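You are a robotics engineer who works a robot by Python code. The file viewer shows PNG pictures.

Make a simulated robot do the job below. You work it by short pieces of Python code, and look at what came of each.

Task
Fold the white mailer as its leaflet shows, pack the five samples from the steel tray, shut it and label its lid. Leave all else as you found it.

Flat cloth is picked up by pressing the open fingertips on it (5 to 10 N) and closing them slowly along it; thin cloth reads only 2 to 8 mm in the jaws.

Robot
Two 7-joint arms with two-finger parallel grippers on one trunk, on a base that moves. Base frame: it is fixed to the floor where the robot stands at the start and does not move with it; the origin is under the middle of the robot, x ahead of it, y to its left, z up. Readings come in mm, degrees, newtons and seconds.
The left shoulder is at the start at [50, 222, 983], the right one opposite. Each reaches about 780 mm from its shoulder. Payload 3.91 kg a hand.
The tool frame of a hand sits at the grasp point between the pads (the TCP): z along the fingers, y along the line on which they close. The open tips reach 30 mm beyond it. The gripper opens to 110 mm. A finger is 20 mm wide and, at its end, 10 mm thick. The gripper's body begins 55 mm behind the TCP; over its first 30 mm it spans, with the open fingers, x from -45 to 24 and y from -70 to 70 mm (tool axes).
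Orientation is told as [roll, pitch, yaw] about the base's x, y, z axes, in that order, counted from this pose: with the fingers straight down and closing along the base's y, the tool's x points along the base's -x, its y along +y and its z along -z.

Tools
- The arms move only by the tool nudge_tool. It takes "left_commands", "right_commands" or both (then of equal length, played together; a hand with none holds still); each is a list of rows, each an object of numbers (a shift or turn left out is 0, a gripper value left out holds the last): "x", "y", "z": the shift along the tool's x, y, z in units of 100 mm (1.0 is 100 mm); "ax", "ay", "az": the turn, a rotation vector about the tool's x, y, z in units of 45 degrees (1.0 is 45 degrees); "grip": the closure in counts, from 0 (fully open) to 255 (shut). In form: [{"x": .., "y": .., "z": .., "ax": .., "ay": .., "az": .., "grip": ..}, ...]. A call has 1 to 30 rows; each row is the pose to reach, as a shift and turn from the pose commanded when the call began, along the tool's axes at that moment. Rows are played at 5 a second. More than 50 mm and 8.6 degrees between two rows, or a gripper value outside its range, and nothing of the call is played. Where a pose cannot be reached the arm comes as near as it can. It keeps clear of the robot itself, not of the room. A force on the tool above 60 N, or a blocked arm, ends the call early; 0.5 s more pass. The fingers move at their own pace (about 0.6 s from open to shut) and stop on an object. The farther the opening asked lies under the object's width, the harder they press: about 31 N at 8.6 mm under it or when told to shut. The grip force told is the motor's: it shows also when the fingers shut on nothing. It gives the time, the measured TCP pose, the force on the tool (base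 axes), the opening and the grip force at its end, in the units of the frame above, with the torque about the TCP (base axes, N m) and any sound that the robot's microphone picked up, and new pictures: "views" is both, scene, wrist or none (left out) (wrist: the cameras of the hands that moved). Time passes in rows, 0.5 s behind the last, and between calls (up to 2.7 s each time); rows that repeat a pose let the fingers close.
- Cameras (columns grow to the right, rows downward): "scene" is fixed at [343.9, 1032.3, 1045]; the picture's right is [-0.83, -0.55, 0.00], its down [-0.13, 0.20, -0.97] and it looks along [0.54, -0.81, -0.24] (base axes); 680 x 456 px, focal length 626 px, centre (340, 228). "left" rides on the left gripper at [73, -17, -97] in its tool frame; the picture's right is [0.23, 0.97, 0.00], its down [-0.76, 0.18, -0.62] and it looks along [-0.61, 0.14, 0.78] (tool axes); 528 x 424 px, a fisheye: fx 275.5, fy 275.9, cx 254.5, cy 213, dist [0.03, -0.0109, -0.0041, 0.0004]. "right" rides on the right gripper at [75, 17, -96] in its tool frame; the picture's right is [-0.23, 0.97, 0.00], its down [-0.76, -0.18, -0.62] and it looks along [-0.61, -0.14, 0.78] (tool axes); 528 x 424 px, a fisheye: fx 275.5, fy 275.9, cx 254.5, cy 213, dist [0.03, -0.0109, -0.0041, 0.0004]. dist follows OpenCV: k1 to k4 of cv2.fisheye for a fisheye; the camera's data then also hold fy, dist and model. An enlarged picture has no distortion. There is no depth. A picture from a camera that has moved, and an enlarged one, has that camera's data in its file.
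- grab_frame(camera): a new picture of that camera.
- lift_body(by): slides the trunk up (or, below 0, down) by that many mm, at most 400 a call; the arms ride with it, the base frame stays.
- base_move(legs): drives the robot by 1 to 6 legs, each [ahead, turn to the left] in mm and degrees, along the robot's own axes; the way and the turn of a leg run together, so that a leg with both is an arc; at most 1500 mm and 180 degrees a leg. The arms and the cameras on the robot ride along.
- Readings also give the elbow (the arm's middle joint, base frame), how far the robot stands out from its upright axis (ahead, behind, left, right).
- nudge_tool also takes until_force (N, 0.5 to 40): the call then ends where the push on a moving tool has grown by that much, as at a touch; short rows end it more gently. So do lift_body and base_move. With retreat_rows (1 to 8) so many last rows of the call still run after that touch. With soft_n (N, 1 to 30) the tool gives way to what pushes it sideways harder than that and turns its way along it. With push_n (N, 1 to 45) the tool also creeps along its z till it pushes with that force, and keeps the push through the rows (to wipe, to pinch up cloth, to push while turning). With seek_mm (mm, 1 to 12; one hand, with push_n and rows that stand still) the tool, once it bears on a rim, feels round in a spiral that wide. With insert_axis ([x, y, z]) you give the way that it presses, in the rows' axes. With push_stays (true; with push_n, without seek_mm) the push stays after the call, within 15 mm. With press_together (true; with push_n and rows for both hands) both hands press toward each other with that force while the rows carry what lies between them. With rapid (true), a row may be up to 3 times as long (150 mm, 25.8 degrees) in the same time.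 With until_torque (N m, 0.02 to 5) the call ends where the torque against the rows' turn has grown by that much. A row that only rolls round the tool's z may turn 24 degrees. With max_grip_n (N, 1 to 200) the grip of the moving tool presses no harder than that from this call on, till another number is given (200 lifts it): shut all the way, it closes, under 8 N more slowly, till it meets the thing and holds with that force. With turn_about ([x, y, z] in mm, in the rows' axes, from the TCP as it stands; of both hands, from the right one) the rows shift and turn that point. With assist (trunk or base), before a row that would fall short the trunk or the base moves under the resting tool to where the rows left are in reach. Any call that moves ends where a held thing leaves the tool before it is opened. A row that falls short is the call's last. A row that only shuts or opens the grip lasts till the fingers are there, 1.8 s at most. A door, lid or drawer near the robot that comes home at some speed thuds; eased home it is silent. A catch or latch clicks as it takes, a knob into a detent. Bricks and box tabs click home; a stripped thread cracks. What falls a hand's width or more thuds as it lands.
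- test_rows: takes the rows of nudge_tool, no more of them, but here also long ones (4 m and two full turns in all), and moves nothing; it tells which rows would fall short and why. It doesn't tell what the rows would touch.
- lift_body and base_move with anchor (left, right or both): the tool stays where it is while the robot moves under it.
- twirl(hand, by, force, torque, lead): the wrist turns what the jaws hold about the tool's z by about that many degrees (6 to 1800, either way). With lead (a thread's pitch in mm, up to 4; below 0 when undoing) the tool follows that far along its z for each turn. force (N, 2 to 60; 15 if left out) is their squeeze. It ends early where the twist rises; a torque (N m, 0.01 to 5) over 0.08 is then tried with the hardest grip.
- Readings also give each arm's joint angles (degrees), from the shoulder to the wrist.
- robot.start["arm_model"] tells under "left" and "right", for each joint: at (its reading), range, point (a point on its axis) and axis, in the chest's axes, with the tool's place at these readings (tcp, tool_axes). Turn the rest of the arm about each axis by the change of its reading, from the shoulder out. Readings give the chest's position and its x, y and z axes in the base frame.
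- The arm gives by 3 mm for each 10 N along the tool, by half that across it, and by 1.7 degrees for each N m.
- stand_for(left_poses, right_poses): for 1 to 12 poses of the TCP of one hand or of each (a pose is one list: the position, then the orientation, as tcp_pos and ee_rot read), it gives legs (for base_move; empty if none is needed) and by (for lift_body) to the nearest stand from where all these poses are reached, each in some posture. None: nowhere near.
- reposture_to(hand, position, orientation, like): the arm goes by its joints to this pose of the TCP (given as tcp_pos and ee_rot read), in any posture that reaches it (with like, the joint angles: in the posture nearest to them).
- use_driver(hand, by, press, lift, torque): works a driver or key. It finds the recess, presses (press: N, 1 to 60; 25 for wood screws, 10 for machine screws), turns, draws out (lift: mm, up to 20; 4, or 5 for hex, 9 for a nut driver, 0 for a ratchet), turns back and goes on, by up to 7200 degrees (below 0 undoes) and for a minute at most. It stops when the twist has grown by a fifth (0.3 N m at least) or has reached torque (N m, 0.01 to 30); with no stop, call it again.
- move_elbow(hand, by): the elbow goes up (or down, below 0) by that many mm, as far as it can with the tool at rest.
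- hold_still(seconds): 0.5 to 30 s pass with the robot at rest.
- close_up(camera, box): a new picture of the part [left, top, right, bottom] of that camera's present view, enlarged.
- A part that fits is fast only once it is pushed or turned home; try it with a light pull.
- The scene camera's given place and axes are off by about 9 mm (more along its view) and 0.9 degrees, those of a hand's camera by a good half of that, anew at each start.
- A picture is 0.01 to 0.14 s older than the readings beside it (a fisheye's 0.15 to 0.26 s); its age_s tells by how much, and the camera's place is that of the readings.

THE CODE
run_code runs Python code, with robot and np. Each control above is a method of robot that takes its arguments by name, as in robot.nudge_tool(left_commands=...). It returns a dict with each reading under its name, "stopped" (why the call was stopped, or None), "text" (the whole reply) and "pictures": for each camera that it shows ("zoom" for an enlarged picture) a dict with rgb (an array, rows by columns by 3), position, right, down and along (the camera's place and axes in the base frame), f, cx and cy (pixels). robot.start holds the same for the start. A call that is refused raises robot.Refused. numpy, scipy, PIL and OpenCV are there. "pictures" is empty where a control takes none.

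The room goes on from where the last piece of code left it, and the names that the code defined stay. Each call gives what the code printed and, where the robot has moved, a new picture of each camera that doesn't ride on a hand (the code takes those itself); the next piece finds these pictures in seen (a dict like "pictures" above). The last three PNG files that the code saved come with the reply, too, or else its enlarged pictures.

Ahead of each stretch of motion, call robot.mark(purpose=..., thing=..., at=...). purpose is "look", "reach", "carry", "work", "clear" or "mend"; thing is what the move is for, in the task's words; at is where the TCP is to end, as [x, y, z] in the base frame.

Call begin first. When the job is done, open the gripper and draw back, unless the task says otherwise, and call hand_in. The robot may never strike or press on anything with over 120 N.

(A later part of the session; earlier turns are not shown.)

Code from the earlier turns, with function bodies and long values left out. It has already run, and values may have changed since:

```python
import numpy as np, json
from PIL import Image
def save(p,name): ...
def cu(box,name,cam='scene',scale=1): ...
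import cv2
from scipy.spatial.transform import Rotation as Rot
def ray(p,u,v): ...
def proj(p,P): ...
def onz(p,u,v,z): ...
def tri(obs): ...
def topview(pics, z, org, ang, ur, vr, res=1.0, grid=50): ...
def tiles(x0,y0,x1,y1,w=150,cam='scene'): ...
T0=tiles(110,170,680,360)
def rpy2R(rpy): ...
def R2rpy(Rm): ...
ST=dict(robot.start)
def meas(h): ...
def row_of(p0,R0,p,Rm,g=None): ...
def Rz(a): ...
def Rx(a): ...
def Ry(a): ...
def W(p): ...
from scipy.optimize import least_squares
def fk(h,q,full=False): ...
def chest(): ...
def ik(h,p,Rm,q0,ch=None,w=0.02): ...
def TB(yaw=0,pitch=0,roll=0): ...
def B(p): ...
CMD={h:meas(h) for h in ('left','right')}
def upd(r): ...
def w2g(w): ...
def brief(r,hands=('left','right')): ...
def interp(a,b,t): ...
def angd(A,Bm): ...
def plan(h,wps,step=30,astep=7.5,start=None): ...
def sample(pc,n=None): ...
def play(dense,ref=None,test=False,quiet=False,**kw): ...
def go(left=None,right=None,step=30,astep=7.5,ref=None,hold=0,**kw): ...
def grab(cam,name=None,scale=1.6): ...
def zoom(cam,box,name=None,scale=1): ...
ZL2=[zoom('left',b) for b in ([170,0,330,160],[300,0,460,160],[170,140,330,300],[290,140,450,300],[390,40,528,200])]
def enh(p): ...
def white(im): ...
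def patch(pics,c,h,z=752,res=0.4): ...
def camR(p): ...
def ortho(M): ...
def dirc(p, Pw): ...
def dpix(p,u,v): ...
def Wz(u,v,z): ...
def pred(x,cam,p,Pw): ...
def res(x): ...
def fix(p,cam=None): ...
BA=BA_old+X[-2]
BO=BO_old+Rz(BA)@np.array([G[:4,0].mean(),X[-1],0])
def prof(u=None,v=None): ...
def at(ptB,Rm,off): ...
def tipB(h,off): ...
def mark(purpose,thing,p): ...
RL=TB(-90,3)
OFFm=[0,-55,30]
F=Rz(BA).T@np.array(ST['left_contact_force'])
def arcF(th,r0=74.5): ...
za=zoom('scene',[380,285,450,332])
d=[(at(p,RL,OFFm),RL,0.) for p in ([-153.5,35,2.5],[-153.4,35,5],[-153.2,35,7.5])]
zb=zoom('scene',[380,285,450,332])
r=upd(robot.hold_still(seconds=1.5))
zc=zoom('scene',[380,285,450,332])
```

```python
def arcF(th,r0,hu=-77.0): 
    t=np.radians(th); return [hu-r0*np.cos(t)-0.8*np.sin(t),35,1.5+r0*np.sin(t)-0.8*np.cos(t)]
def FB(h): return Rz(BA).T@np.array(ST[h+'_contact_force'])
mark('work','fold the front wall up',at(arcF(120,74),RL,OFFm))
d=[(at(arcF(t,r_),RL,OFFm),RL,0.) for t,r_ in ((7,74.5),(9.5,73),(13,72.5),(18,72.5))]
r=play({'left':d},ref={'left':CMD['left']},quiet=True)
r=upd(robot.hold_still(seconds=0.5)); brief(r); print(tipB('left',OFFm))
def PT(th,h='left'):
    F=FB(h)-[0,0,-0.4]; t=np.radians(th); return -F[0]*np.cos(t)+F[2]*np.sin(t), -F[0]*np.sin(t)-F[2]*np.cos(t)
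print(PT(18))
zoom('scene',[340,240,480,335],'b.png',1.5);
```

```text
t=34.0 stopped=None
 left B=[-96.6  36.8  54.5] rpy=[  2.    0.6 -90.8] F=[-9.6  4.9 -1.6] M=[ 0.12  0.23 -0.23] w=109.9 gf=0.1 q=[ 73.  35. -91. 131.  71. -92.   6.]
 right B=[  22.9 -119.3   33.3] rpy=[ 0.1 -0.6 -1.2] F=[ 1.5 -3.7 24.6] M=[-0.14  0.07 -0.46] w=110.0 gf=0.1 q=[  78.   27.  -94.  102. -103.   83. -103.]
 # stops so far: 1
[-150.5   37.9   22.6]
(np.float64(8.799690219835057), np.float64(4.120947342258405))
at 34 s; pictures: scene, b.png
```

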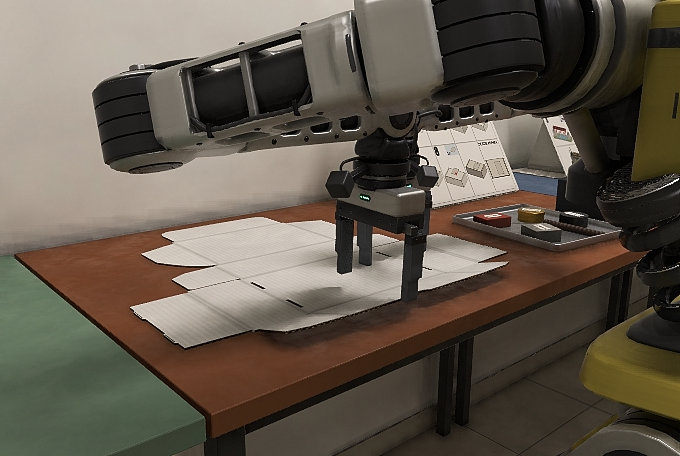

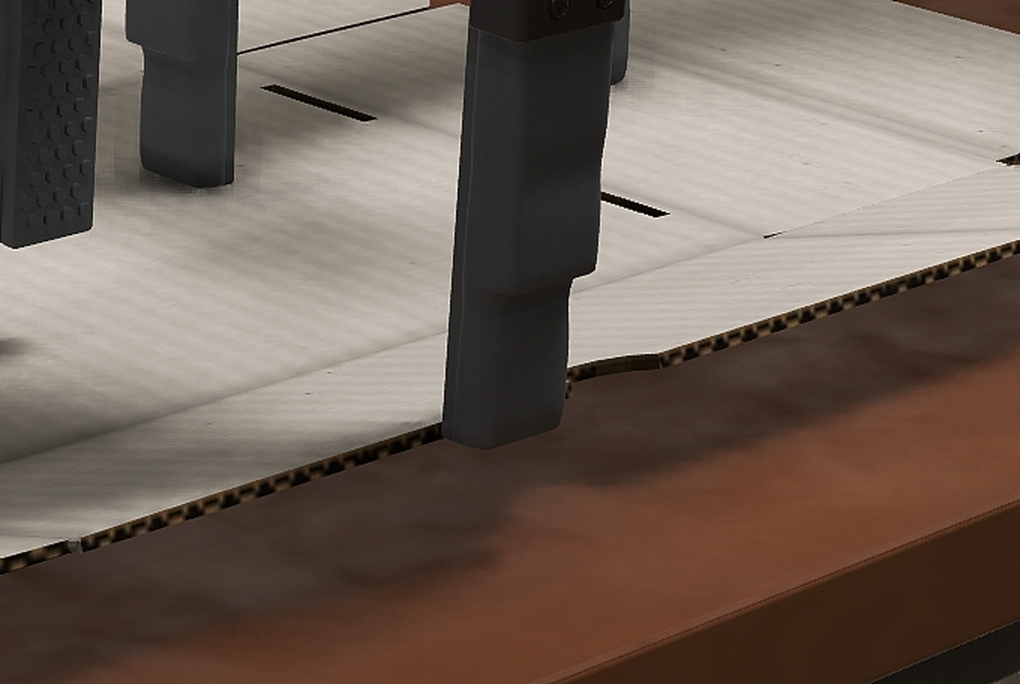

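```python
def arcF(th,r0,hu=-76.0,v=38.5): 
    t=np.radians(th); return [hu-r0*np.cos(t)-0.8*np.sin(t),v,1.5+r0*np.sin(t)-0.8*np.cos(t)]
d=[(at(arcF(t,r_),RL,OFFm),RL,0.) for t,r_ in ((19,72.3),(22,71.3),(26,70.8),(32,70.8))]
r=play({'left':d},ref={'left':CMD['left']},quiet=True)
r=upd(robot.hold_still(seconds=0.5)); brief(r); tp=tipB('left',OFFm); print(tp)
th=np.degrees(np.arcsin((tp[2]-1.2)/77.7)); print(th,PT(th))
zoom('scene',[340,240,480,335],'b.png',1.5);
```

```text
t=35.7 stopped=None
 left B=[-82.6  38.9  70.9] rpy=[  2.8   0.2 -90. ] F=[ 0.5 -0.1 -0.1] M=[-0.01  0.03 -0.01] w=109.9 gf=0.0 q=[ 75.  36. -89. 131.  73. -92.   5.]
 right B=[  23.4 -119.    33.3] rpy=[ 0.1 -0.7 -1.3] F=[ 1.7 -1.9 26.5] M=[-0.17  0.12 -0.57] w=109.9 gf=0.1 q=[  78.   27.  -94.  102. -103.   83. -103.]
 # stops so far: 1
[-136.    39.1   38.2]
28.47822124461383 (np.float64(-0.3272604982499866), np.float64(-0.518824459712721))
at 36 s; pictures: scene, b.png
```

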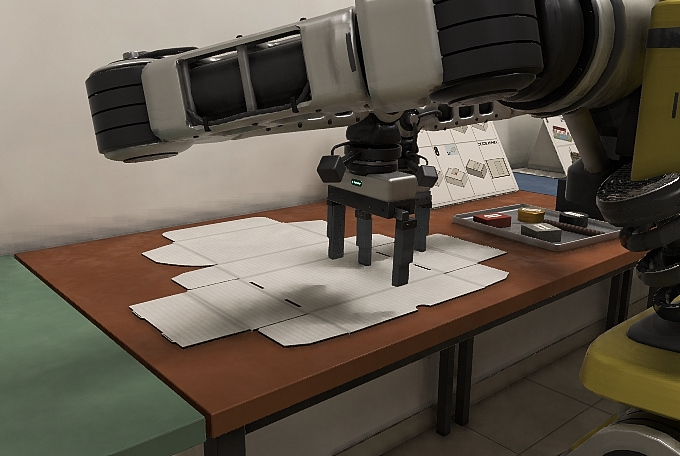

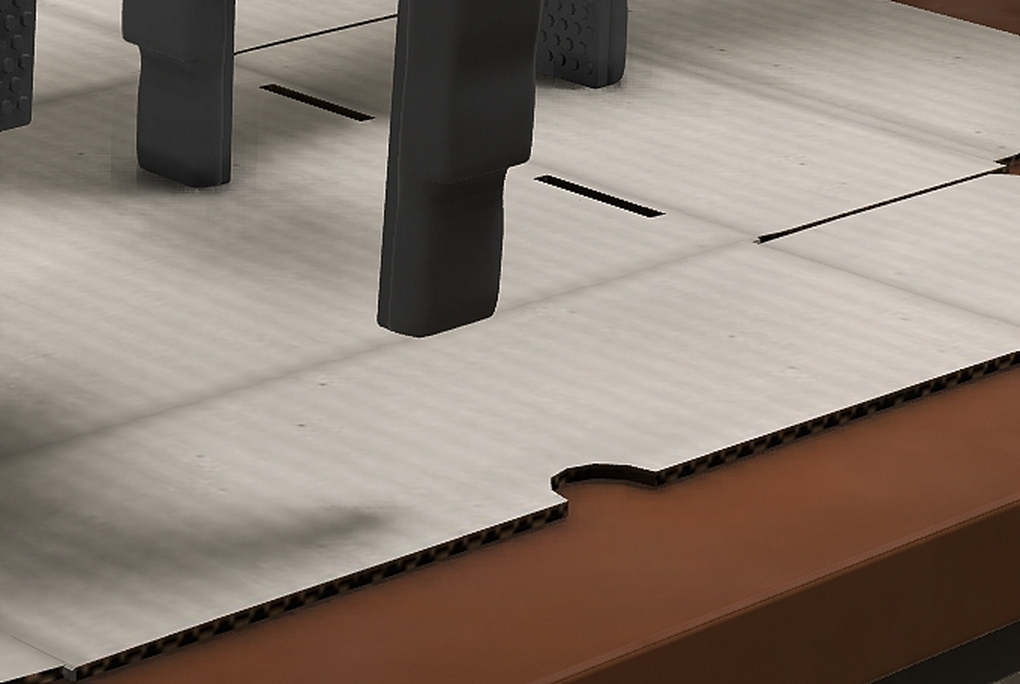

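```python
T0f=[fix(p) for p in T0]; BO0,BA0=BO.copy(),BA   # frame of the blank as found (= table frame from now on)
BOX=dict(u=0.,v=0.,a=0.)                         # the blank's pose in that frame
def X2B(p,box=None):
    b=box or BOX; return np.array([b['u'],b['v'],0])+Rz(b['a'])@np.array(p,float)
SLOTS=[(43.2,119.3),(-43.2,119.3),(43.2,-119.3),(-43.2,-119.3)]
LFL=[(76,286.7),(-76,286.7)]; RFL=[(76,-286.7),(-76,-286.7)]; WNG=[(290,184),(290,-184),(388,104)]
def locate(feats,guess=None,cam='scene',srch=12,show=False):
    g=dict(guess or BOX); A=[];Bq=[]
    base=fix(robot.grab_frame(camera=cam)['pictures'][cam],cam); H,Wd=base['rgb'].shape[:2]
    for f in feats:
        hh=22 if f in SLOTS else 13
        t=white(topview(T0f,752.6,BO0,BA0,(f[0]-hh-10,f[0]+hh+10),(f[1]-hh-10,f[1]+hh+10),res=0.4,grid=0))[25:-25,25:-25]
        if f in SLOTS: t=t[:,30:-30]
        c=W(X2B([f[0],f[1],2.8],g)); q=proj(base,c)[0]; s=60 if cam=='scene' else 100
        if not(5<q[0]<Wd-5 and 5<q[1]<H-5): continue
        z=fix(robot.close_up(camera=cam,box=[int(max(0,q[0]-s)),int(max(0,q[1]-s*.67)),int(min(Wd,q[0]+s)),int(min(H,q[1]+s*.67))])['pictures']['zoom'],cam)
        h2=hh+srch; im=topview([z],752.6,W(X2B([0,0,0],g)),BA0+g['a'],(f[0]-h2,f[0]+h2),(f[1]-h2,f[1]+h2),res=0.4,grid=0)
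        m=cv2.matchTemplate(white(im),t,cv2.TM_CCOEFF_NORMED); _,mx,_,loc=cv2.minMaxLoc(m)
        u=f[0]+h2-0.4*(loc[1]+t.shape[0]/2); v=f[1]+h2-0.4*(loc[0]+t.shape[1]/2)
        if show: print(f,round(mx,2),round(u-f[0],1),round(v-f[1],1))
        if mx>0.75: A.append(f); Bq.append(X2B([u,v,0],g)[:2])
    A=np.array(A,float);Bq=np.array(Bq)
    if len(A)<2: print('too few'); return None
    s=least_squares(lambda x:(A@Rz(x[2])[:2,:2].T+x[:2]-Bq).ravel(),[g['u'],g['v'],g['a']],loss='soft_l1')
    BOX.update(u=float(s.x[0]),v=float(s.x[1]),a=float(s.x[2])); print('BOX',{k:round(v,2) for k,v in BOX.items()},'n',len(A),'max res %.1f'%np.abs(s.fun).max()); return BOX
locate(SLOTS+LFL+RFL+WNG,show=True)
# table edge from the left hand's earlier picture
e=topview([fix(p) for p in ZL2],749.8,BO0,BA0,(-230,-150),(-130,130),res=0.25,grid=10); Image.fromarray(e).save('a.png')
RL2=TB(-90,13)
for v in (20,35,60):
    go(left=[(at([-210,v,25],RL2,OFFm),RL2,110),(at([-210,v,-12],RL2,OFFm),RL2,110)],test=True)
```

```text
(43.2, 119.3) 0.93 9.2 0.2
(-43.2, 119.3) 0.9 9.2 2.2
(43.2, -119.3) 0.7 3.2 0.2
(-43.2, -119.3) 0.86 3.2 2.6
(76, 286.7) 0.88 12.0 -0.4
(-76, 286.7) 0.87 12.0 2.8
(76, -286.7) 0.98 -0.4 -1.2
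(-76, -286.7) 0.93 0.0 2.4
(290, 184) 0.98 10.8 -6.0
(290, -184) 0.98 1.6 -5.6
(388, 104) 1.0 8.4 -8.0
BOX {'u': 6.12, 'v': 1.01, 'a': -1.3} n 10 max res 0.7
test n=4: left hand would fall short: row 3 (row 3: joint 4 at its end (1 is at the shoulder); short by 17.0 mm and 2.0 degrees; another posture of the arm reaches the last pose; with assist the robot looks for a place from which the rows are in reach)
test n=4: left hand would fall short: row 2, 3, 4 (row 2: joint 4 at its end (1 is at the shoulder); short by 3.0 mm and 0.0 degrees; the last pose is in reach with the trunk moved by 50.0 mm; with assist the robot looks for a place from which the rows are in reach)
test n=5: left hand would fall short: row 3, 4, 5 (row 3: joint 4 at its end (1 is at the shoulder); short by 24.0 mm and 3.0 degrees; the last pose is in reach with the trunk moved by 50.0 mm; with assist the robot looks for a place from which the rows are in reach)
at 36 s; pictures: scene, a.png
```

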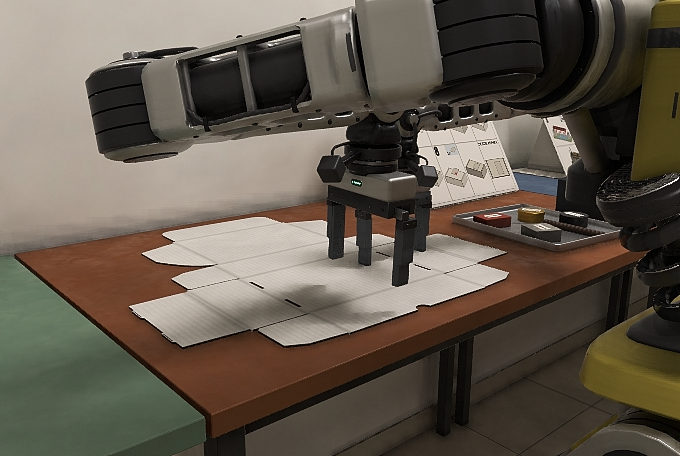

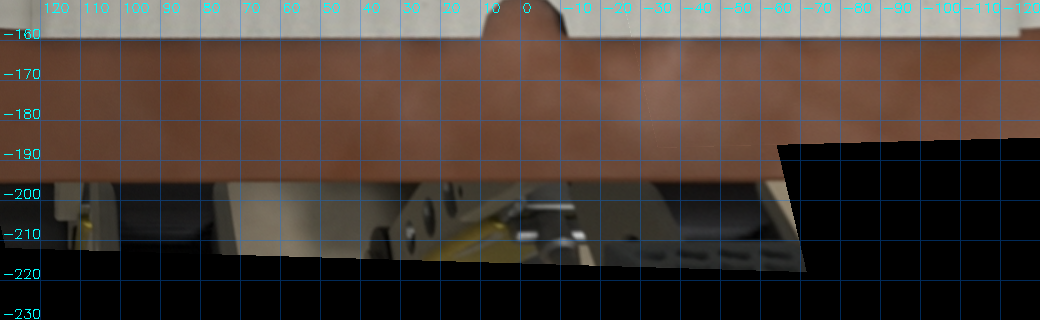

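```python
mark('mend','white mailer: draw its front wall over the table edge',W([-32,-119,33]))
r=upd(robot.lift_body(by=70,anchor='both')); brief(r)
pR,RRm=meas('right'); up=np.array([0,0,1.]); eU=Rz(BA)@[1,0,0]; eV=Rz(BA)@[0,1,0]
wl=[(at([-180,35,30],RL2,OFFm),RL2,110),(at([-216,35,16],RL2,OFFm),RL2,110)]
wr=[(pR+up*4.5,RRm,None,4),(pR+up*4.5-eU*53,RRm,None,10)]
go(left=wl,right=wr,test=True)
go(left=wl+[(at([-214,35,-12],RL2,OFFm),RL2,110)],test=True)
```

```text
t=37.3 stopped=None
 left B=[-82.2  38.4  70.5] rpy=[  2.8   0.1 -90. ] F=[-0.1  0.3 -0.9] M=[-0.01 -0.01  0.04] w=109.9 gf=0.1 q=[ 68.  35. -97. 126.  62. -85.   3.]
 right B=[  23.4 -119.    33.3] rpy=[ 0.  -0.6 -1.3] F=[ 0.6 -2.9 27.8] M=[-0.16  0.08 -0.55] w=109.9 gf=0.1 q=[  71.   25.  -98.   96. -110.   76. -104.]
 # stops so far: 1
test n=7: every row is in reach
test n=4: every row is in reach
at 37 s; pictures: scene
```

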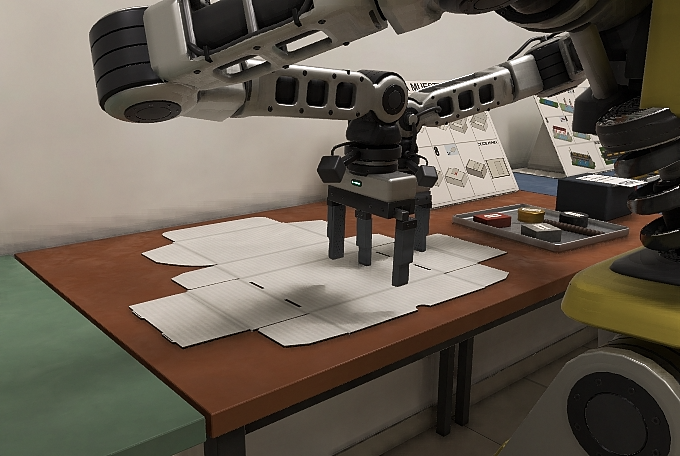

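```python
r=go(left=wl,right=wr)
BOX['u']-=52
locate(SLOTS+LFL+RFL+WNG,show=True)
```

```text
t=39.2 stopped=None
 left B=[-168.9   35.7   57.9] rpy=[ 13.2   0.  -89.9] F=[0.7 0.1 0.3] M=[-0.    0.01  0.03] w=109.9 gf=0.0 q=[  60.   30. -108.  141.   36.  -97.   24.]
 right B=[ -25.9 -119.2   33.5] rpy=[ 0.  -0.8 -0.1] F=[ 6.1 -0.7 15.4] M=[-0.1  -0.04  0.02] w=109.9 gf=0.1 q=[  70.   28. -100.  107. -114.   78.  -96.]
 # left joints allow a turn about the tool's z of: [240.0, -40.0]
 # right joints allow a turn about the tool's z of: [310.0, -80.0]
 # stops so far: 1
(43.2, 119.3) 0.66 12.0 -1.0
(-43.2, 119.3) 0.63 12.0 2.2
(43.2, -119.3) 0.51 4.8 -1.0
(-43.2, -119.3) 0.8 12.0 2.2
(76, 286.7) 0.6 11.2 1.2
(-76, 286.7) 0.16 2.8 -5.2
(76, -286.7) 0.16 -12.0 -6.4
(-76, -286.7) 0.95 7.6 2.4
(290, 184) 0.64 -12.0 -8.8
(290, -184) 0.98 10.0 -10.0
(388, 104) 0.71 12.0 -8.8
BOX {'u': -29.39, 'v': 0.61, 'a': -3.23} n 3 max res 0.7
at 39 s; pictures: scene, 153_zoom.png, 154_zoom.png, 155_zoom.png
```

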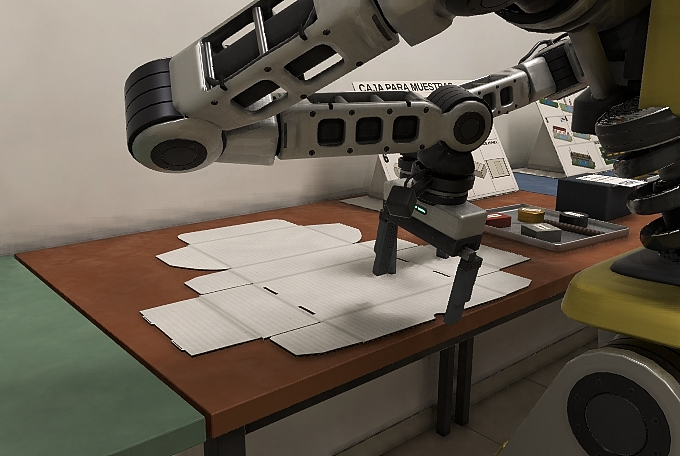

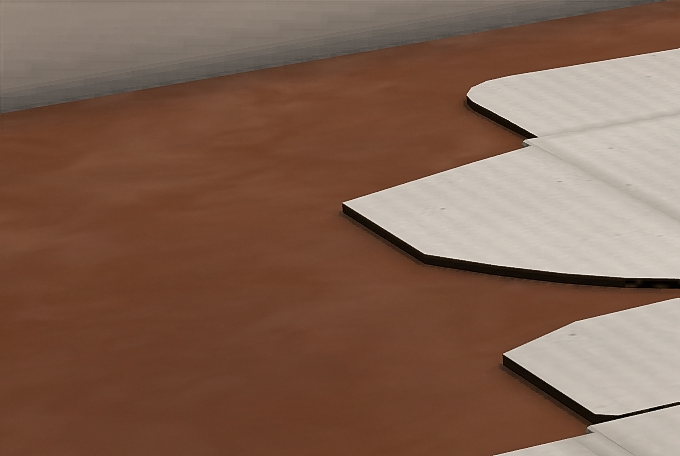

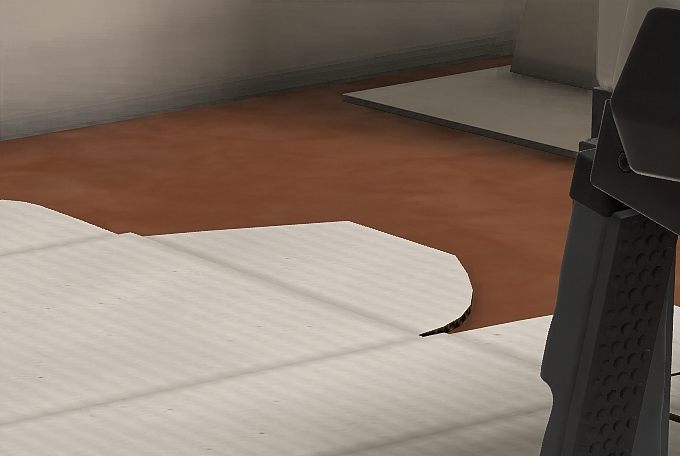

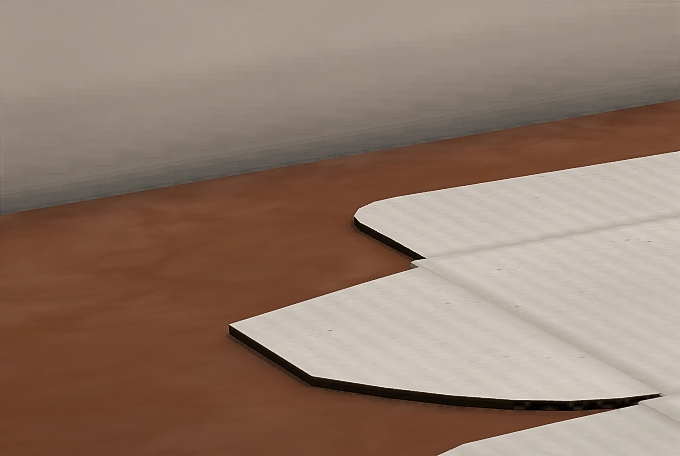

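```python
locate(SLOTS+LFL+RFL+WNG)
pR,RRm=meas('right')
mark('mend','white mailer: draw its front wall over the table edge',pR-eU*26)
r=go(right=[(pR-up*2.5,RRm,None,3),(pR-up*2.5-eU*26,Rz(2.5)@RRm,None,6)])
BOX['u']-=22; BOX['a']+=1
locate(SLOTS+LFL+RFL+WNG,show=True); grab('left','a.png');
```

```text
BOX {'u': -28.42, 'v': 1.02, 'a': -3.45} n 9 max res 1.2
t=40.8 stopped=None
 right B=[ -52.1 -118.6   33.1] rpy=[ 0.1 -1.1  2.1] F=[ 7.9 -1.1 20.7] M=[-0.21 -0.1  -0.09] w=109.9 gf=0.1 q=[  69.   28. -101.  112. -116.   78.  -93.]
 # right joints allow a turn about the tool's z of: [300.0, -90.0]
 # stops so far: 1
(43.2, 119.3) 0.93 4.8 -1.0
(-43.2, 119.3) 0.93 5.2 1.0
(43.2, -119.3) 0.36 -0.4 -0.6
(-43.2, -119.3) 0.44 -0.4 1.0
(76, 286.7) 0.99 8.8 -1.6
(-76, 286.7) 0.96 8.8 1.6
(76, -286.7) 0.19 -3.6 -8.0
(-76, -286.7) 0.94 -2.8 0.4
(290, 184) 0.99 6.8 -6.4
(290, -184) 0.98 -2.0 -6.0
(388, 104) 0.98 4.0 -8.0
BOX {'u': -47.82, 'v': 0.79, 'a': -3.64} n 8 max res 1.1
at 41 s; pictures: scene, a.png
```

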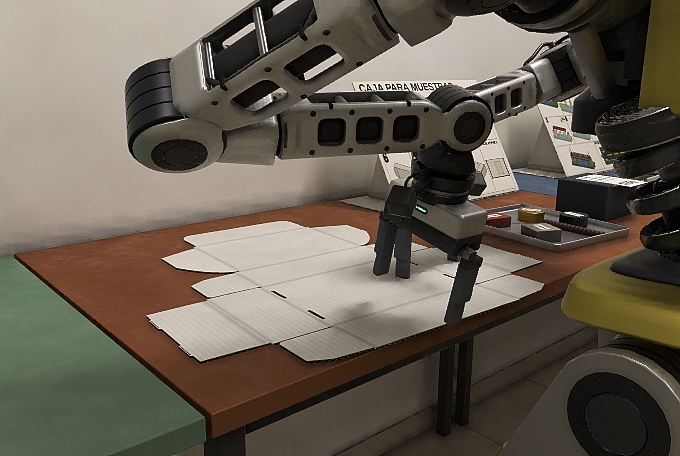

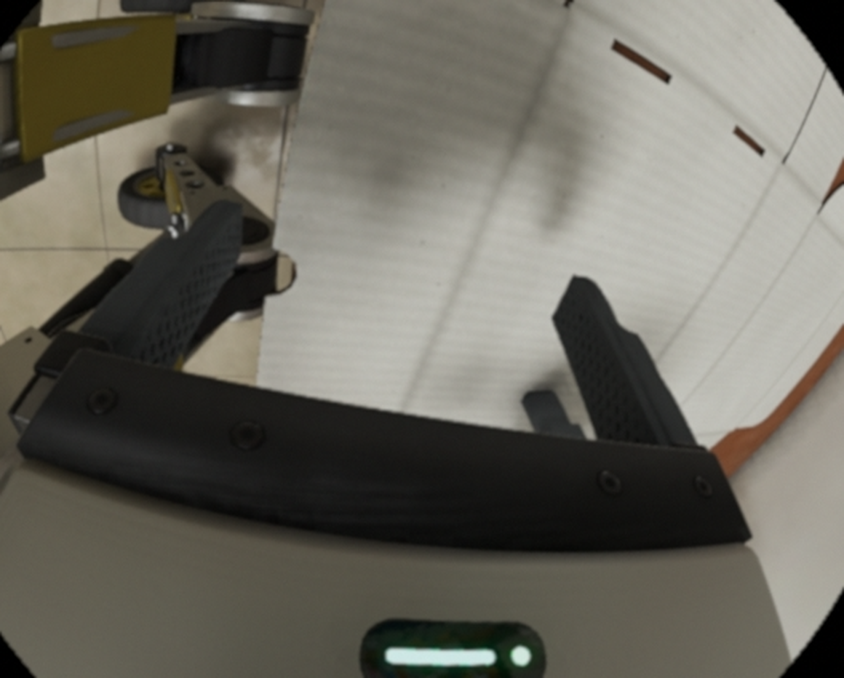

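```python
def TX(yaw=0,pitch=0,roll=0): return Rz(BOX['a'])@TB(yaw,pitch,roll)
def WX(p): return W(X2B(p))
def atX(p,Rm,off): return WX(p)-Rm@np.array(off,float)
def XB(pw): return Rz(BOX['a']).T@(B(pw)-[BOX['u'],BOX['v'],0])
def tipX(h,off):
    p,Rm=meas(h); return XB(p+Rm@np.array(off,float))
def FX(h): return Rz(BA+BOX['a']).T@np.array(ST[h+'_contact_force'])
def sd(a): return np.sin(np.radians(a))
def cd(a): return np.cos(np.radians(a))
def frontpose(th,dl,be=13,v=32,ov=12):
    C=np.array([-81.8-77.7*cd(th)-1.5*sd(th),1.5+77.7*sd(th)-1.5*cd(th)])
    b=be if th<90-be else 90-th
    t=C+ov*np.array([sd(b),-cd(b)])+dl*np.array([cd(b),sd(b)])
    Rm=TX(-90,be); return (atX([t[0],v,t[1]],Rm,OFFm),Rm,110)
pR,RRm=meas('right')
mark('reach','front wall edge',frontpose(0,-3)[0])
wl=[(frontpose(0,-4)[0]+up*18,frontpose(0,-4)[1],110),frontpose(0,-3)+(10,)]
wr=[(pR+eU*3-up*1.5,RRm,None)]
path=[frontpose(t,dl) for t,dl in ((1,0),(5,2),(11,3.5),(18,4),(26,4),(35,4),(45,3.5),(55,3.5),(65,3.5),(77,3.5),(87,3.5),(97,3.5),(106,3.5),(115,3.5))]
go(left=wl+path,test=True)
r=go(left=wl,right=wr); print(tipX('left',OFFm))
mark('work','fold the front wall up',path[-1][0])
r=play({'left':[(p,Rm,0.) for p,Rm,_ in path]},quiet=True)
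r=upd(robot.hold_still(seconds=0.5)); brief(r); print(tipX('left',OFFm),FX('left'))
zoom('scene',[260,220,560,380],'b.png',1.7); grab('left','a.png');
```

```text
test n=8: every row is in reach
t=41.9 stopped=None
 left B=[-160.    40.4   28.9] rpy=[ 13.    0.1 -93.9] F=[-0.8 -0.4 -0.5] M=[-0.01  0.02 -0.01] w=109.9 gf=0.0 q=[  59.   33. -111.  137.   32.  -90.   18.]
 right B=[ -51.9 -118.5   33. ] rpy=[ 0.1 -0.6  2.2] F=[ 1.3 -1.5 25.7] M=[-0.12  0.09 -0.12] w=109.9 gf=0.0 q=[  69.   28. -101.  112. -116.   78.  -94.]
 # left joints allow a turn about the tool's z of: [230.0, -70.0]
 # right joints allow a turn about the tool's z of: [310.0, -80.0]
 # stops so far: 1
[-161.3   32.7  -12.7]
t=45.6 stopped=None
 left B=[-50.8  33.1 104.1] rpy=[ 12.8   0.  -93.5] F=[-3.4  0.1  1.2] M=[-0.01  0.19  0.01] w=109.9 gf=0.0 q=[ 73.  35. -96. 128.  56. -87.   2.]
 right B=[ -51.8 -118.5   33. ] rpy=[ 0.  -0.6  2.1] F=[ 2.7 -1.2 24.9] M=[-0.12  0.02 -0.19] w=109.9 gf=0.1 q=[  69.   28. -101.  112. -116.   78.  -94.]
 # stops so far: 1
[-52.   32.   62.7] [-3.4 -0.1  1.2]
at 46 s; pictures: scene, b.png, a.png
```

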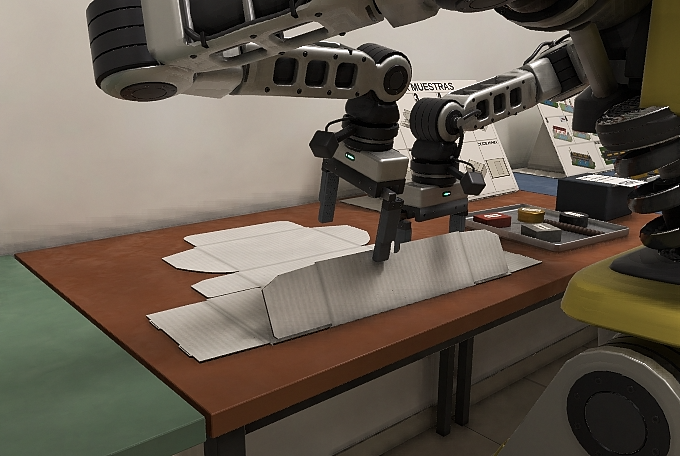

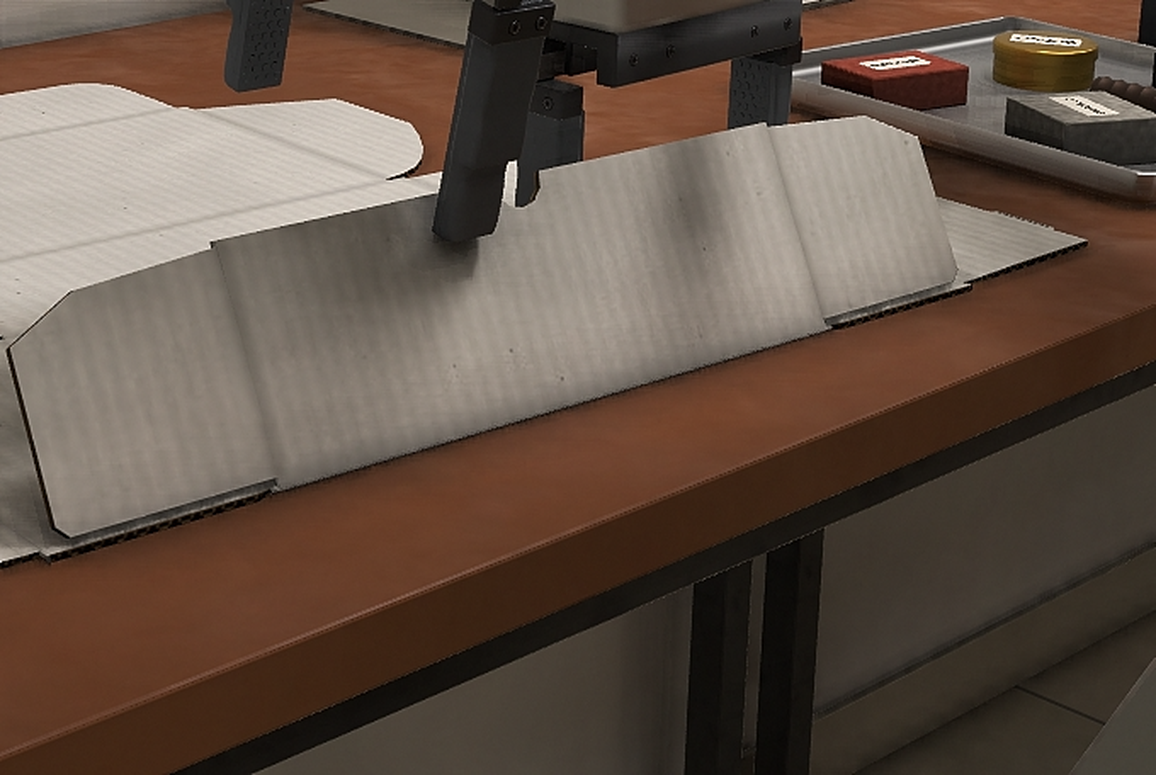

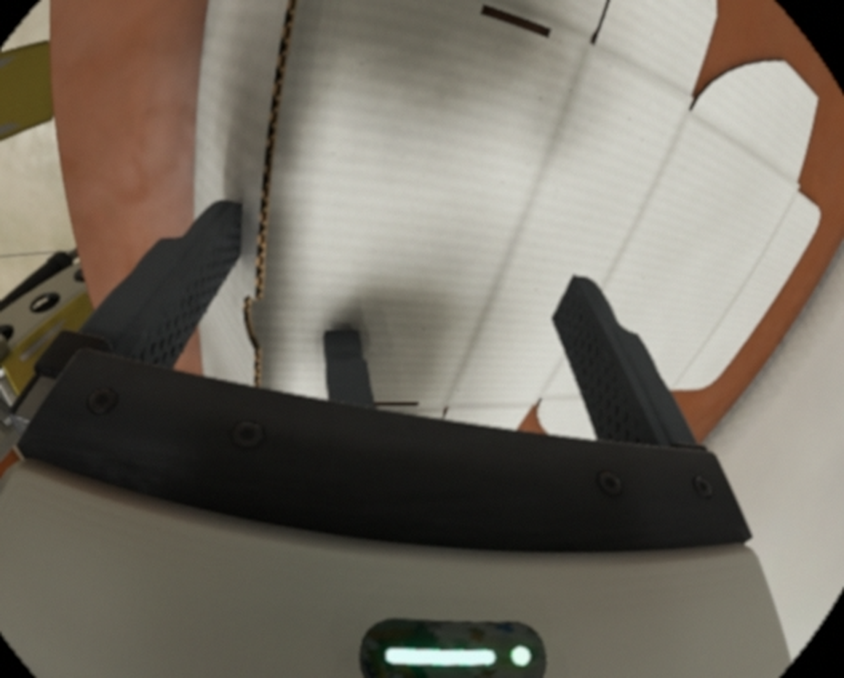

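```python
ANG=dict(F=0.,Bk=0.,Lid=0.,Tk=0.,WL=0.,WR=0.,eFL=0.,eFR=0.,eBL=0.,eBR=0.,SL=0.,SR=0.,r1L=0.,r2L=0.,r1R=0.,r2R=0.,pitch=0.,roll=0.,lift=0.)
def model(A=None):
    """panels as polygons (mid-plane) in the blank's frame"""
    a=dict(ANG); a.update(A or {})
    def hinge(T,pt,ax,ang):
        Rm=Rot.from_rotvec(np.array(ax,float)*np.radians(ang)).as_matrix(); pt=np.array([pt[0],pt[1],1.5]); H=np.eye(4); H[:3,:3]=Rm; H[:3,3]=pt-Rm@pt; return T@H
    T0_=hinge(hinge(np.eye(4),(-81.8,0),(0,-1,0),a['pitch']),(0,0),(1,0,0),a['roll']); T0_[2,3]+=a['lift']
    Ts={'base':T0_}; P={'base':[(-81.8,-125.6),(-81.8,125.6),(82,125.6),(82,-125.6)]}
    Ts['F']=hinge(T0_,(-81.8,0),(0,1,0),a['F']); P['F']=[(-81.8,-123.5),(-81.8,123.5),(-159.5,123.5),(-159.5,-123.5)]
    Ts['Bk']=hinge(T0_,(82,0),(0,-1,0),a['Bk']); P['Bk']=[(82,-123.5),(82,123.5),(160.2,123.5),(160.2,-123.5)]
    Ts['Lid']=hinge(Ts['Bk'],(160.2,0),(0,-1,0),a['Lid']); P['Lid']=[(160.2,-115.5),(160.2,115.5),(321,115.5),(321,-115.5)]
    Ts['Tk']=hinge(Ts['Lid'],(321,0),(0,-1,0),a['Tk']); P['Tk']=[(321,-110.2),(321,110.2),(374,110.2),(388,104),(394.3,90),(394.3,-90),(388,-104),(374,-110.2)]
    for s,n in ((1,'L'),(-1,'R')):
        Ts['W'+n]=hinge(Ts['Lid'],(0,115*s),(s,0,0),a['W'+n]); P['W'+n]=[(u,v*s) for u,v in ((163,115),(165,129),(180,151),(203,169),(231,184),(290,184),(314,115))]
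        Ts['eF'+n]=hinge(Ts['F'],(0,122.4*s),(s,0,0),a['eF'+n]); P['eF'+n]=[(u,v*s) for u,v in ((-85,122.4),(-85,196),(-89,200),(-142,200),(-154.5,175),(-157.5,122.4))]
        Ts['eB'+n]=hinge(Ts['Bk'],(0,122.4*s),(s,0,0),a['eB'+n]); P['eB'+n]=[(u,v*s) for u,v in ((85.5,122.4),(85.5,196),(89.5,200),(142,200),(155,175),(158,122.4))]
        Ts['S'+n]=hinge(T0_,(0,125.6*s),(s,0,0),a['S'+n]); P['S'+n]=[(u,v*s) for u,v in ((-83.3,125.6),(83.3,125.6),(83.3,203.6),(-83.3,203.6))]
        Ts['r'+n]=hinge(Ts['S'+n],(0,203.6*s),(s,0,0),a['r1'+n]); P['r'+n]=[(u,v*s) for u,v in ((-79,203.6),(79,203.6),(79,210.1),(-79,210.1))]
        Ts['I'+n]=hinge(Ts['r'+n],(0,210.1*s),(s,0,0),a['r2'+n]); P['I'+n]=[(u,v*s) for u,v in ((-79,210.1),(79,210.1),(76,286.7),(59,286.7),(57,289.5),(29,289.5),(27,286.7),(-27,286.7),(-29,289.5),(-57,289.5),(-59,286.7),(-76,286.7))]
    out={k:np.array([(Ts[k]@[u,v,1.5,1])[:3] for u,v in P[k]]) for k in P}
    return out,Ts
def mp(panel,u,v,w=1.5,A=None): return (model(A)[1][panel]@[u,v,w,1])[:3]
def overlay(p,name,A=None,scale=1.7,only=None):
    q=fix(p); im=cv2.resize(p['rgb'],None,fx=scale,fy=scale,interpolation=cv2.INTER_CUBIC).copy()
    for k,poly in model(A)[0].items():
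        if only and k not in only: continue
        pts=np.vstack([np.linspace(poly[i],poly[(i+1)%len(poly)],8) for i in range(len(poly))])
        Pw=np.array([WX(x) for x in pts])
        if ((Pw-q['position'])@q['along']).min()<5: continue
        uv=proj(q,Pw)*scale
        cv2.polylines(im,[np.round(uv*8-4).astype(np.int32)],True,(0,200,255),1,cv2.LINE_AA,3)
    if name: Image.fromarray(im).save(name)
    return im
def fitang(obs,keys,A0=None):
    """obs: (pic,(px,py) in saved picture,panel,u,v[,w]) ; keys: angles or u,v,a of the blank"""
    def f(x):
        A=dict(A0 or {}); b=dict(BOX)
        for k,val in zip(keys,x): (b if k in b else A).__setitem__(k,val)
        Ts=model(A)[1]; o=[]
        for p,px,pan,u,v,*w in obs:
            o+=list(proj(fix(p),W(X2B((Ts[pan]@[u,v,w[0] if w else 1.5,1])[:3],b)))[0]*p.get('scale',1)-px)
        return o
    s=least_squares(f,[BOX[k] if k in BOX else dict(ANG,**(A0 or {}))[k] for k in keys])
    for k,val in zip(keys,s.x): (BOX if k in BOX else ANG).__setitem__(k,float(val))
    print(dict(zip(keys,np.round(s.x,1).tolist())),'res',np.round(s.fun,1))
Rp=TX(-90,0)
mark('reach','front wall',WX([-84,32,60]))
p1=frontpose(88,0)
r=go(left=[(p1[0],p1[1],110,12),(WX([-84,32,60]),Rp,70,20)])
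locate(SLOTS+LFL+RFL+WNG)
ANG['F']=90
z=zoom('scene',[240,215,520,365]); z['scale']=1.7; overlay(z,'b.png'); grab('left','a.png');
```

```text
t=47.3 stopped=None
 left B=[-130.7   38.3   58.7] rpy=[  0.2   0.1 -93.4] F=[-0.6  0.8  0.5] M=[ 0.01  0.01 -0.06] w=70.4 gf=0.3 q=[  66.   35. -100.  131.   59.  -86.    6.]
 # left joints allow a turn about the tool's z of: [200.0, -190.0]
 # stops so far: 1
BOX {'u': -47.47, 'v': 0.64, 'a': -3.76} n 8 max res 1.3
at 47 s; pictures: scene, b.png, a.png
```

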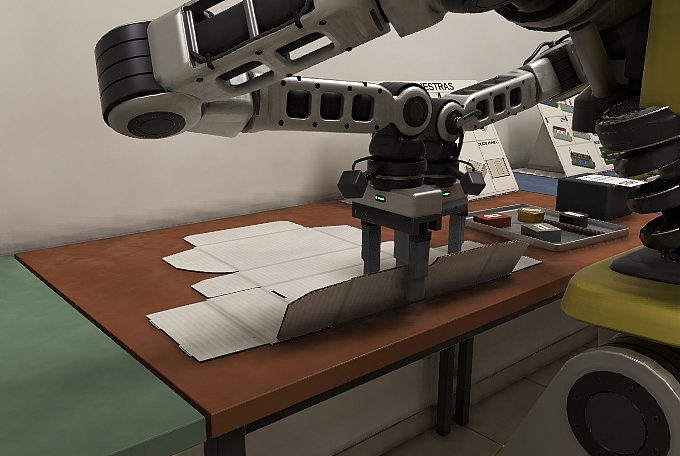

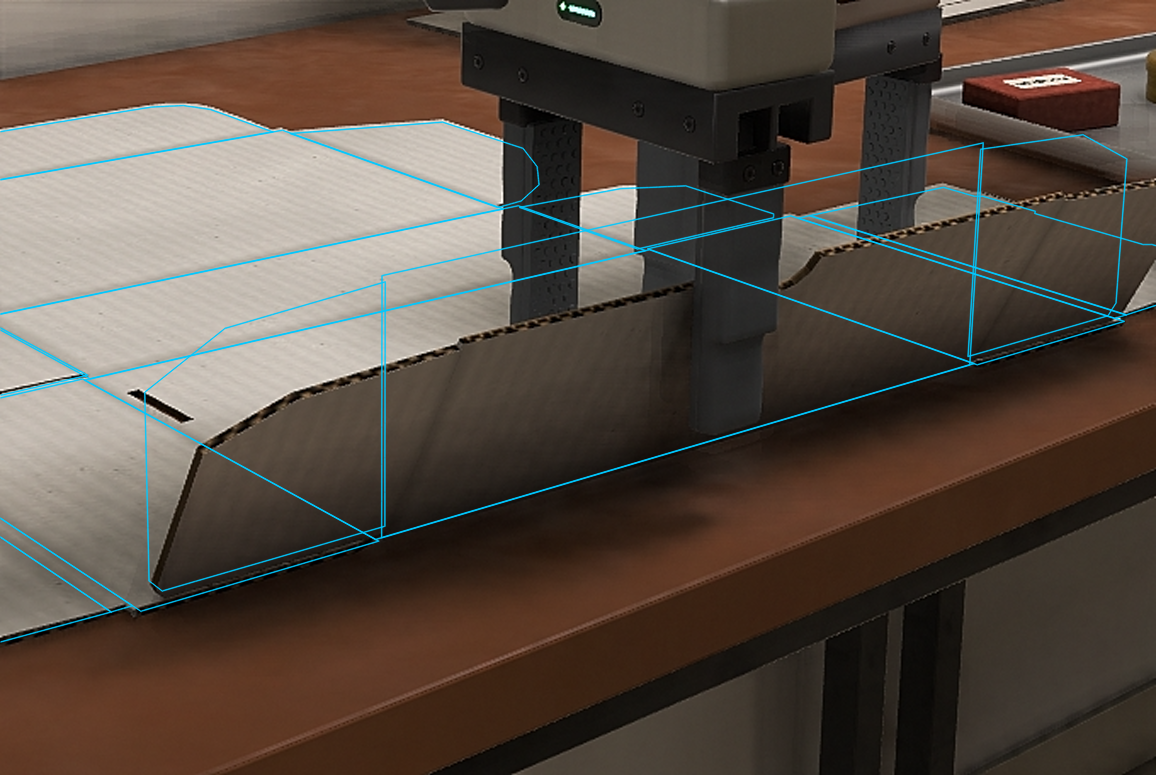

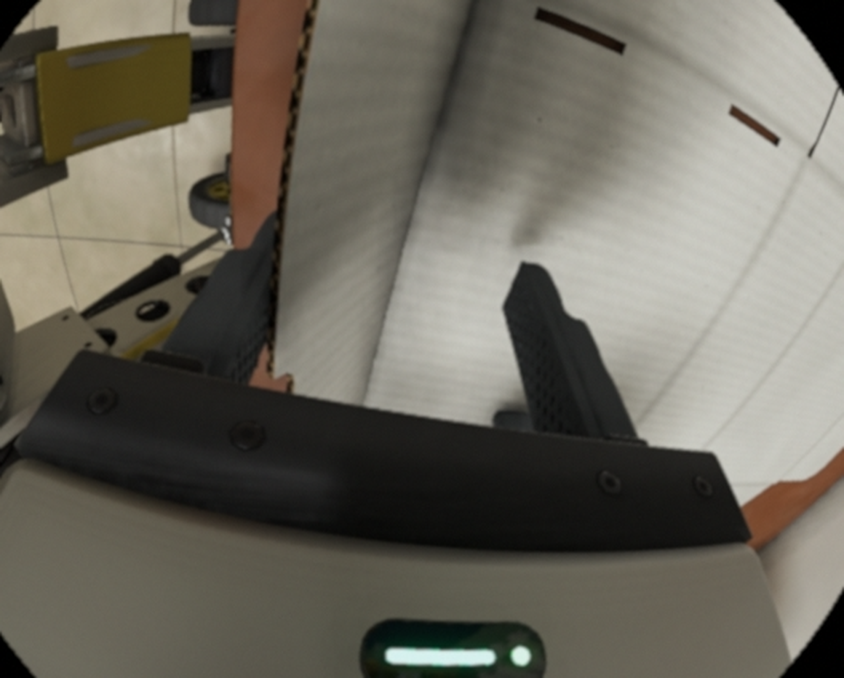

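```python
fitang([(z,(461,342),'F',-159.5,123.5),(z,(202,447),'F',-142,200)],['F'])
r=upd(robot.hold_still(seconds=2)); brief(r); print(FX('left'),tipX('left',[0,-35.2,30]))
zoom('left',[140,110,230,200],'a.png',1.5); zoom('scene',[385,245,445,305],'b.png',1.3);
```

```text
{'F': 62.5} res [ 0.7 -2.   0.6  1.3]
t=49.3 stopped=None
 left B=[-130.6   38.2   58.9] rpy=[  0.3   0.1 -93.5] F=[-0.5  0.1 -0.3] M=[ 0.04 -0.02 -0.01] w=70.5 gf=0.2 q=[  66.   35. -100.  131.   58.  -86.    6.]
 right B=[ -51.7 -118.5   33. ] rpy=[ 0.  -0.6  2.1] F=[ 2.5 -0.8 23.9] M=[-0.09  0.06 -0.19] w=109.9 gf=0.0 q=[  69.   28. -101.  112. -116.   78.  -94.]
 # stops so far: 1
[-0.5  0.  -0.3] [-120.4   31.9   28.7]
at 49 s; pictures: scene, a.png, b.png
```

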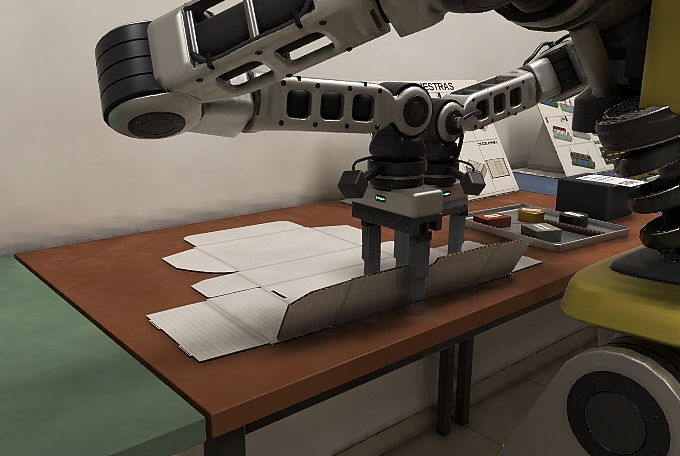

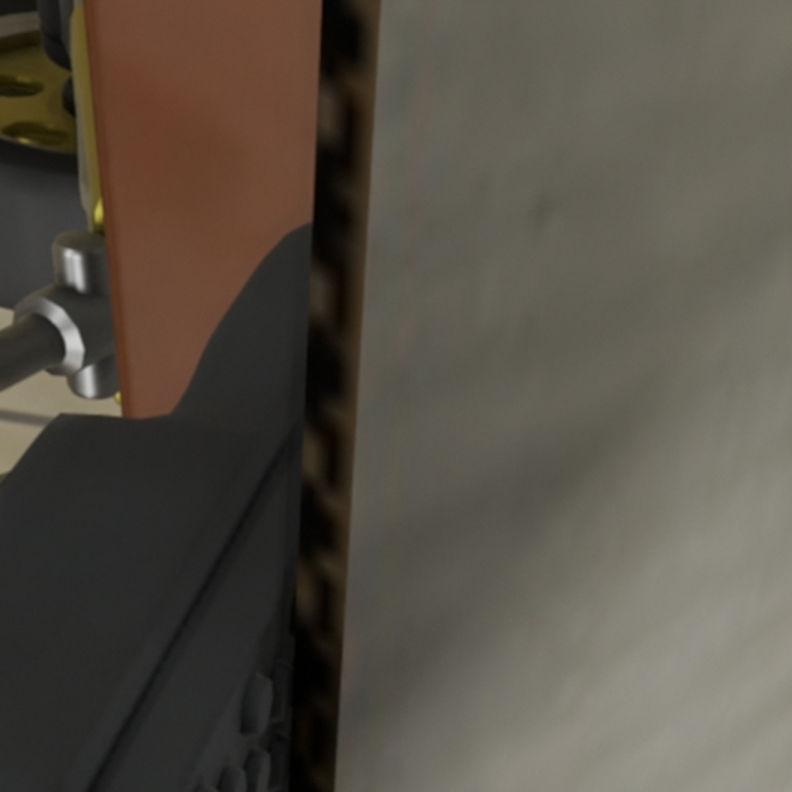

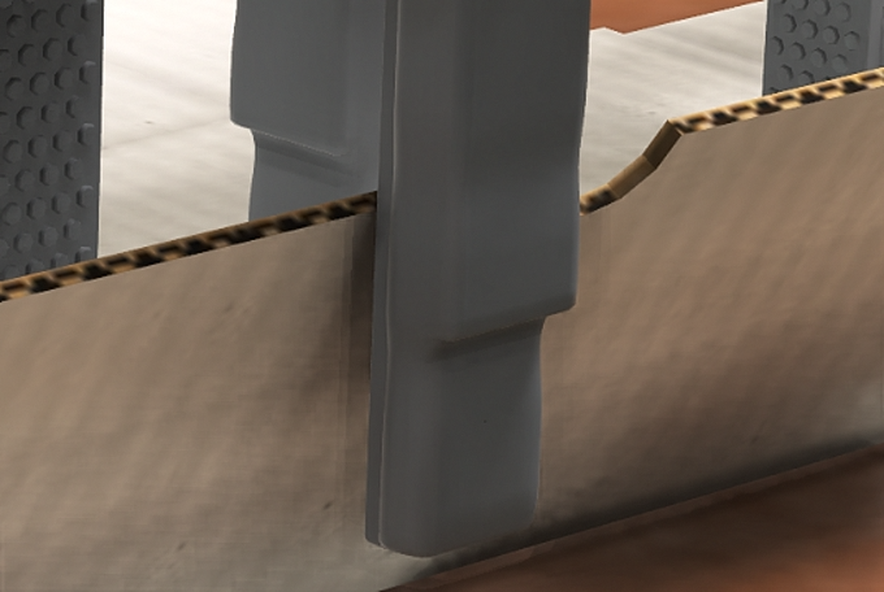

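```python
def frontpush(th,r_=64,w=70,be=3,v=32):
    t=np.array([-81.8-r_*cd(th)-1.5*sd(th),1.5+r_*sd(th)-1.5*cd(th)]); Rm=TX(-90,be)
    return (atX([t[0],v,t[1]],Rm,[0,-w/2,30]),Rm,w)
path=[frontpush(t) for t in (80,92,104,116,128,139,148)]
mark('work','fold the front wall up',path[-1][0])
r=go(left=[(WX([-80,32,72]),Rp,70)]+path,step=14,quiet=True)
r=upd(robot.hold_still(seconds=1.0)); brief(r); print(FX('left'),tipX('left',[0,-35.2,30]))
z1=zoom('scene',[240,215,520,365]); z1['scale']=1.7; overlay(z1,'a.png',dict(F=147))
path=[frontpush(t) for t in (135,120,105)]+[(WX([-80,32,75]),Rp,80)]
r=go(left=path,step=16,quiet=True)
r=upd(robot.hold_still(seconds=1.0)); brief(r); print(FX('left'),tipX('left',[0,-40,30]))
z=zoom('scene',[240,215,520,365]); z['scale']=1.7; overlay(z,'b.png',dict(F=85));
```

```text
t=52.8 stopped=None
 left B=[-42.1  32.5  70.4] rpy=[  1.9  -0.1 -93.9] F=[-7.3  2.6  8.2] M=[ 0.07  0.46 -0.03] w=71.4 gf=3.1 q=[ 71.  33. -96. 116.  67. -82.  -8.]
 right B=[ -51.8 -118.5   33. ] rpy=[ 0.  -0.7  2.1] F=[ 2.9 -0.8 23.5] M=[-0.1   0.07 -0.2 ] w=109.9 gf=0.0 q=[  69.   28. -101.  112. -116.   78.  -94.]
 # stops so far: 1
[-7.5  2.1  8.2] [-30.9  32.2  39.2]
t=55.8 stopped=None
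 left B=[-121.8   36.3   70.8] rpy=[  1.    0.1 -93.5] F=[-0.2  0.6 -0.1] M=[-0.01 -0.   -0.02] w=79.6 gf=0.0 q=[ 67.  35. -99. 131.  61. -87.   6.]
 right B=[ -51.7 -118.5   33. ] rpy=[ 0.1 -0.6  2.1] F=[ 1.6 -1.3 24.7] M=[-0.1   0.07 -0.21] w=109.9 gf=0.0 q=[  69.   28. -101.  112. -116.   78.  -94.]
 # stops so far: 1
[-0.2  0.6 -0.1] [-115.9   30.6   40.1]
at 56 s; pictures: scene, a.png, b.png
```

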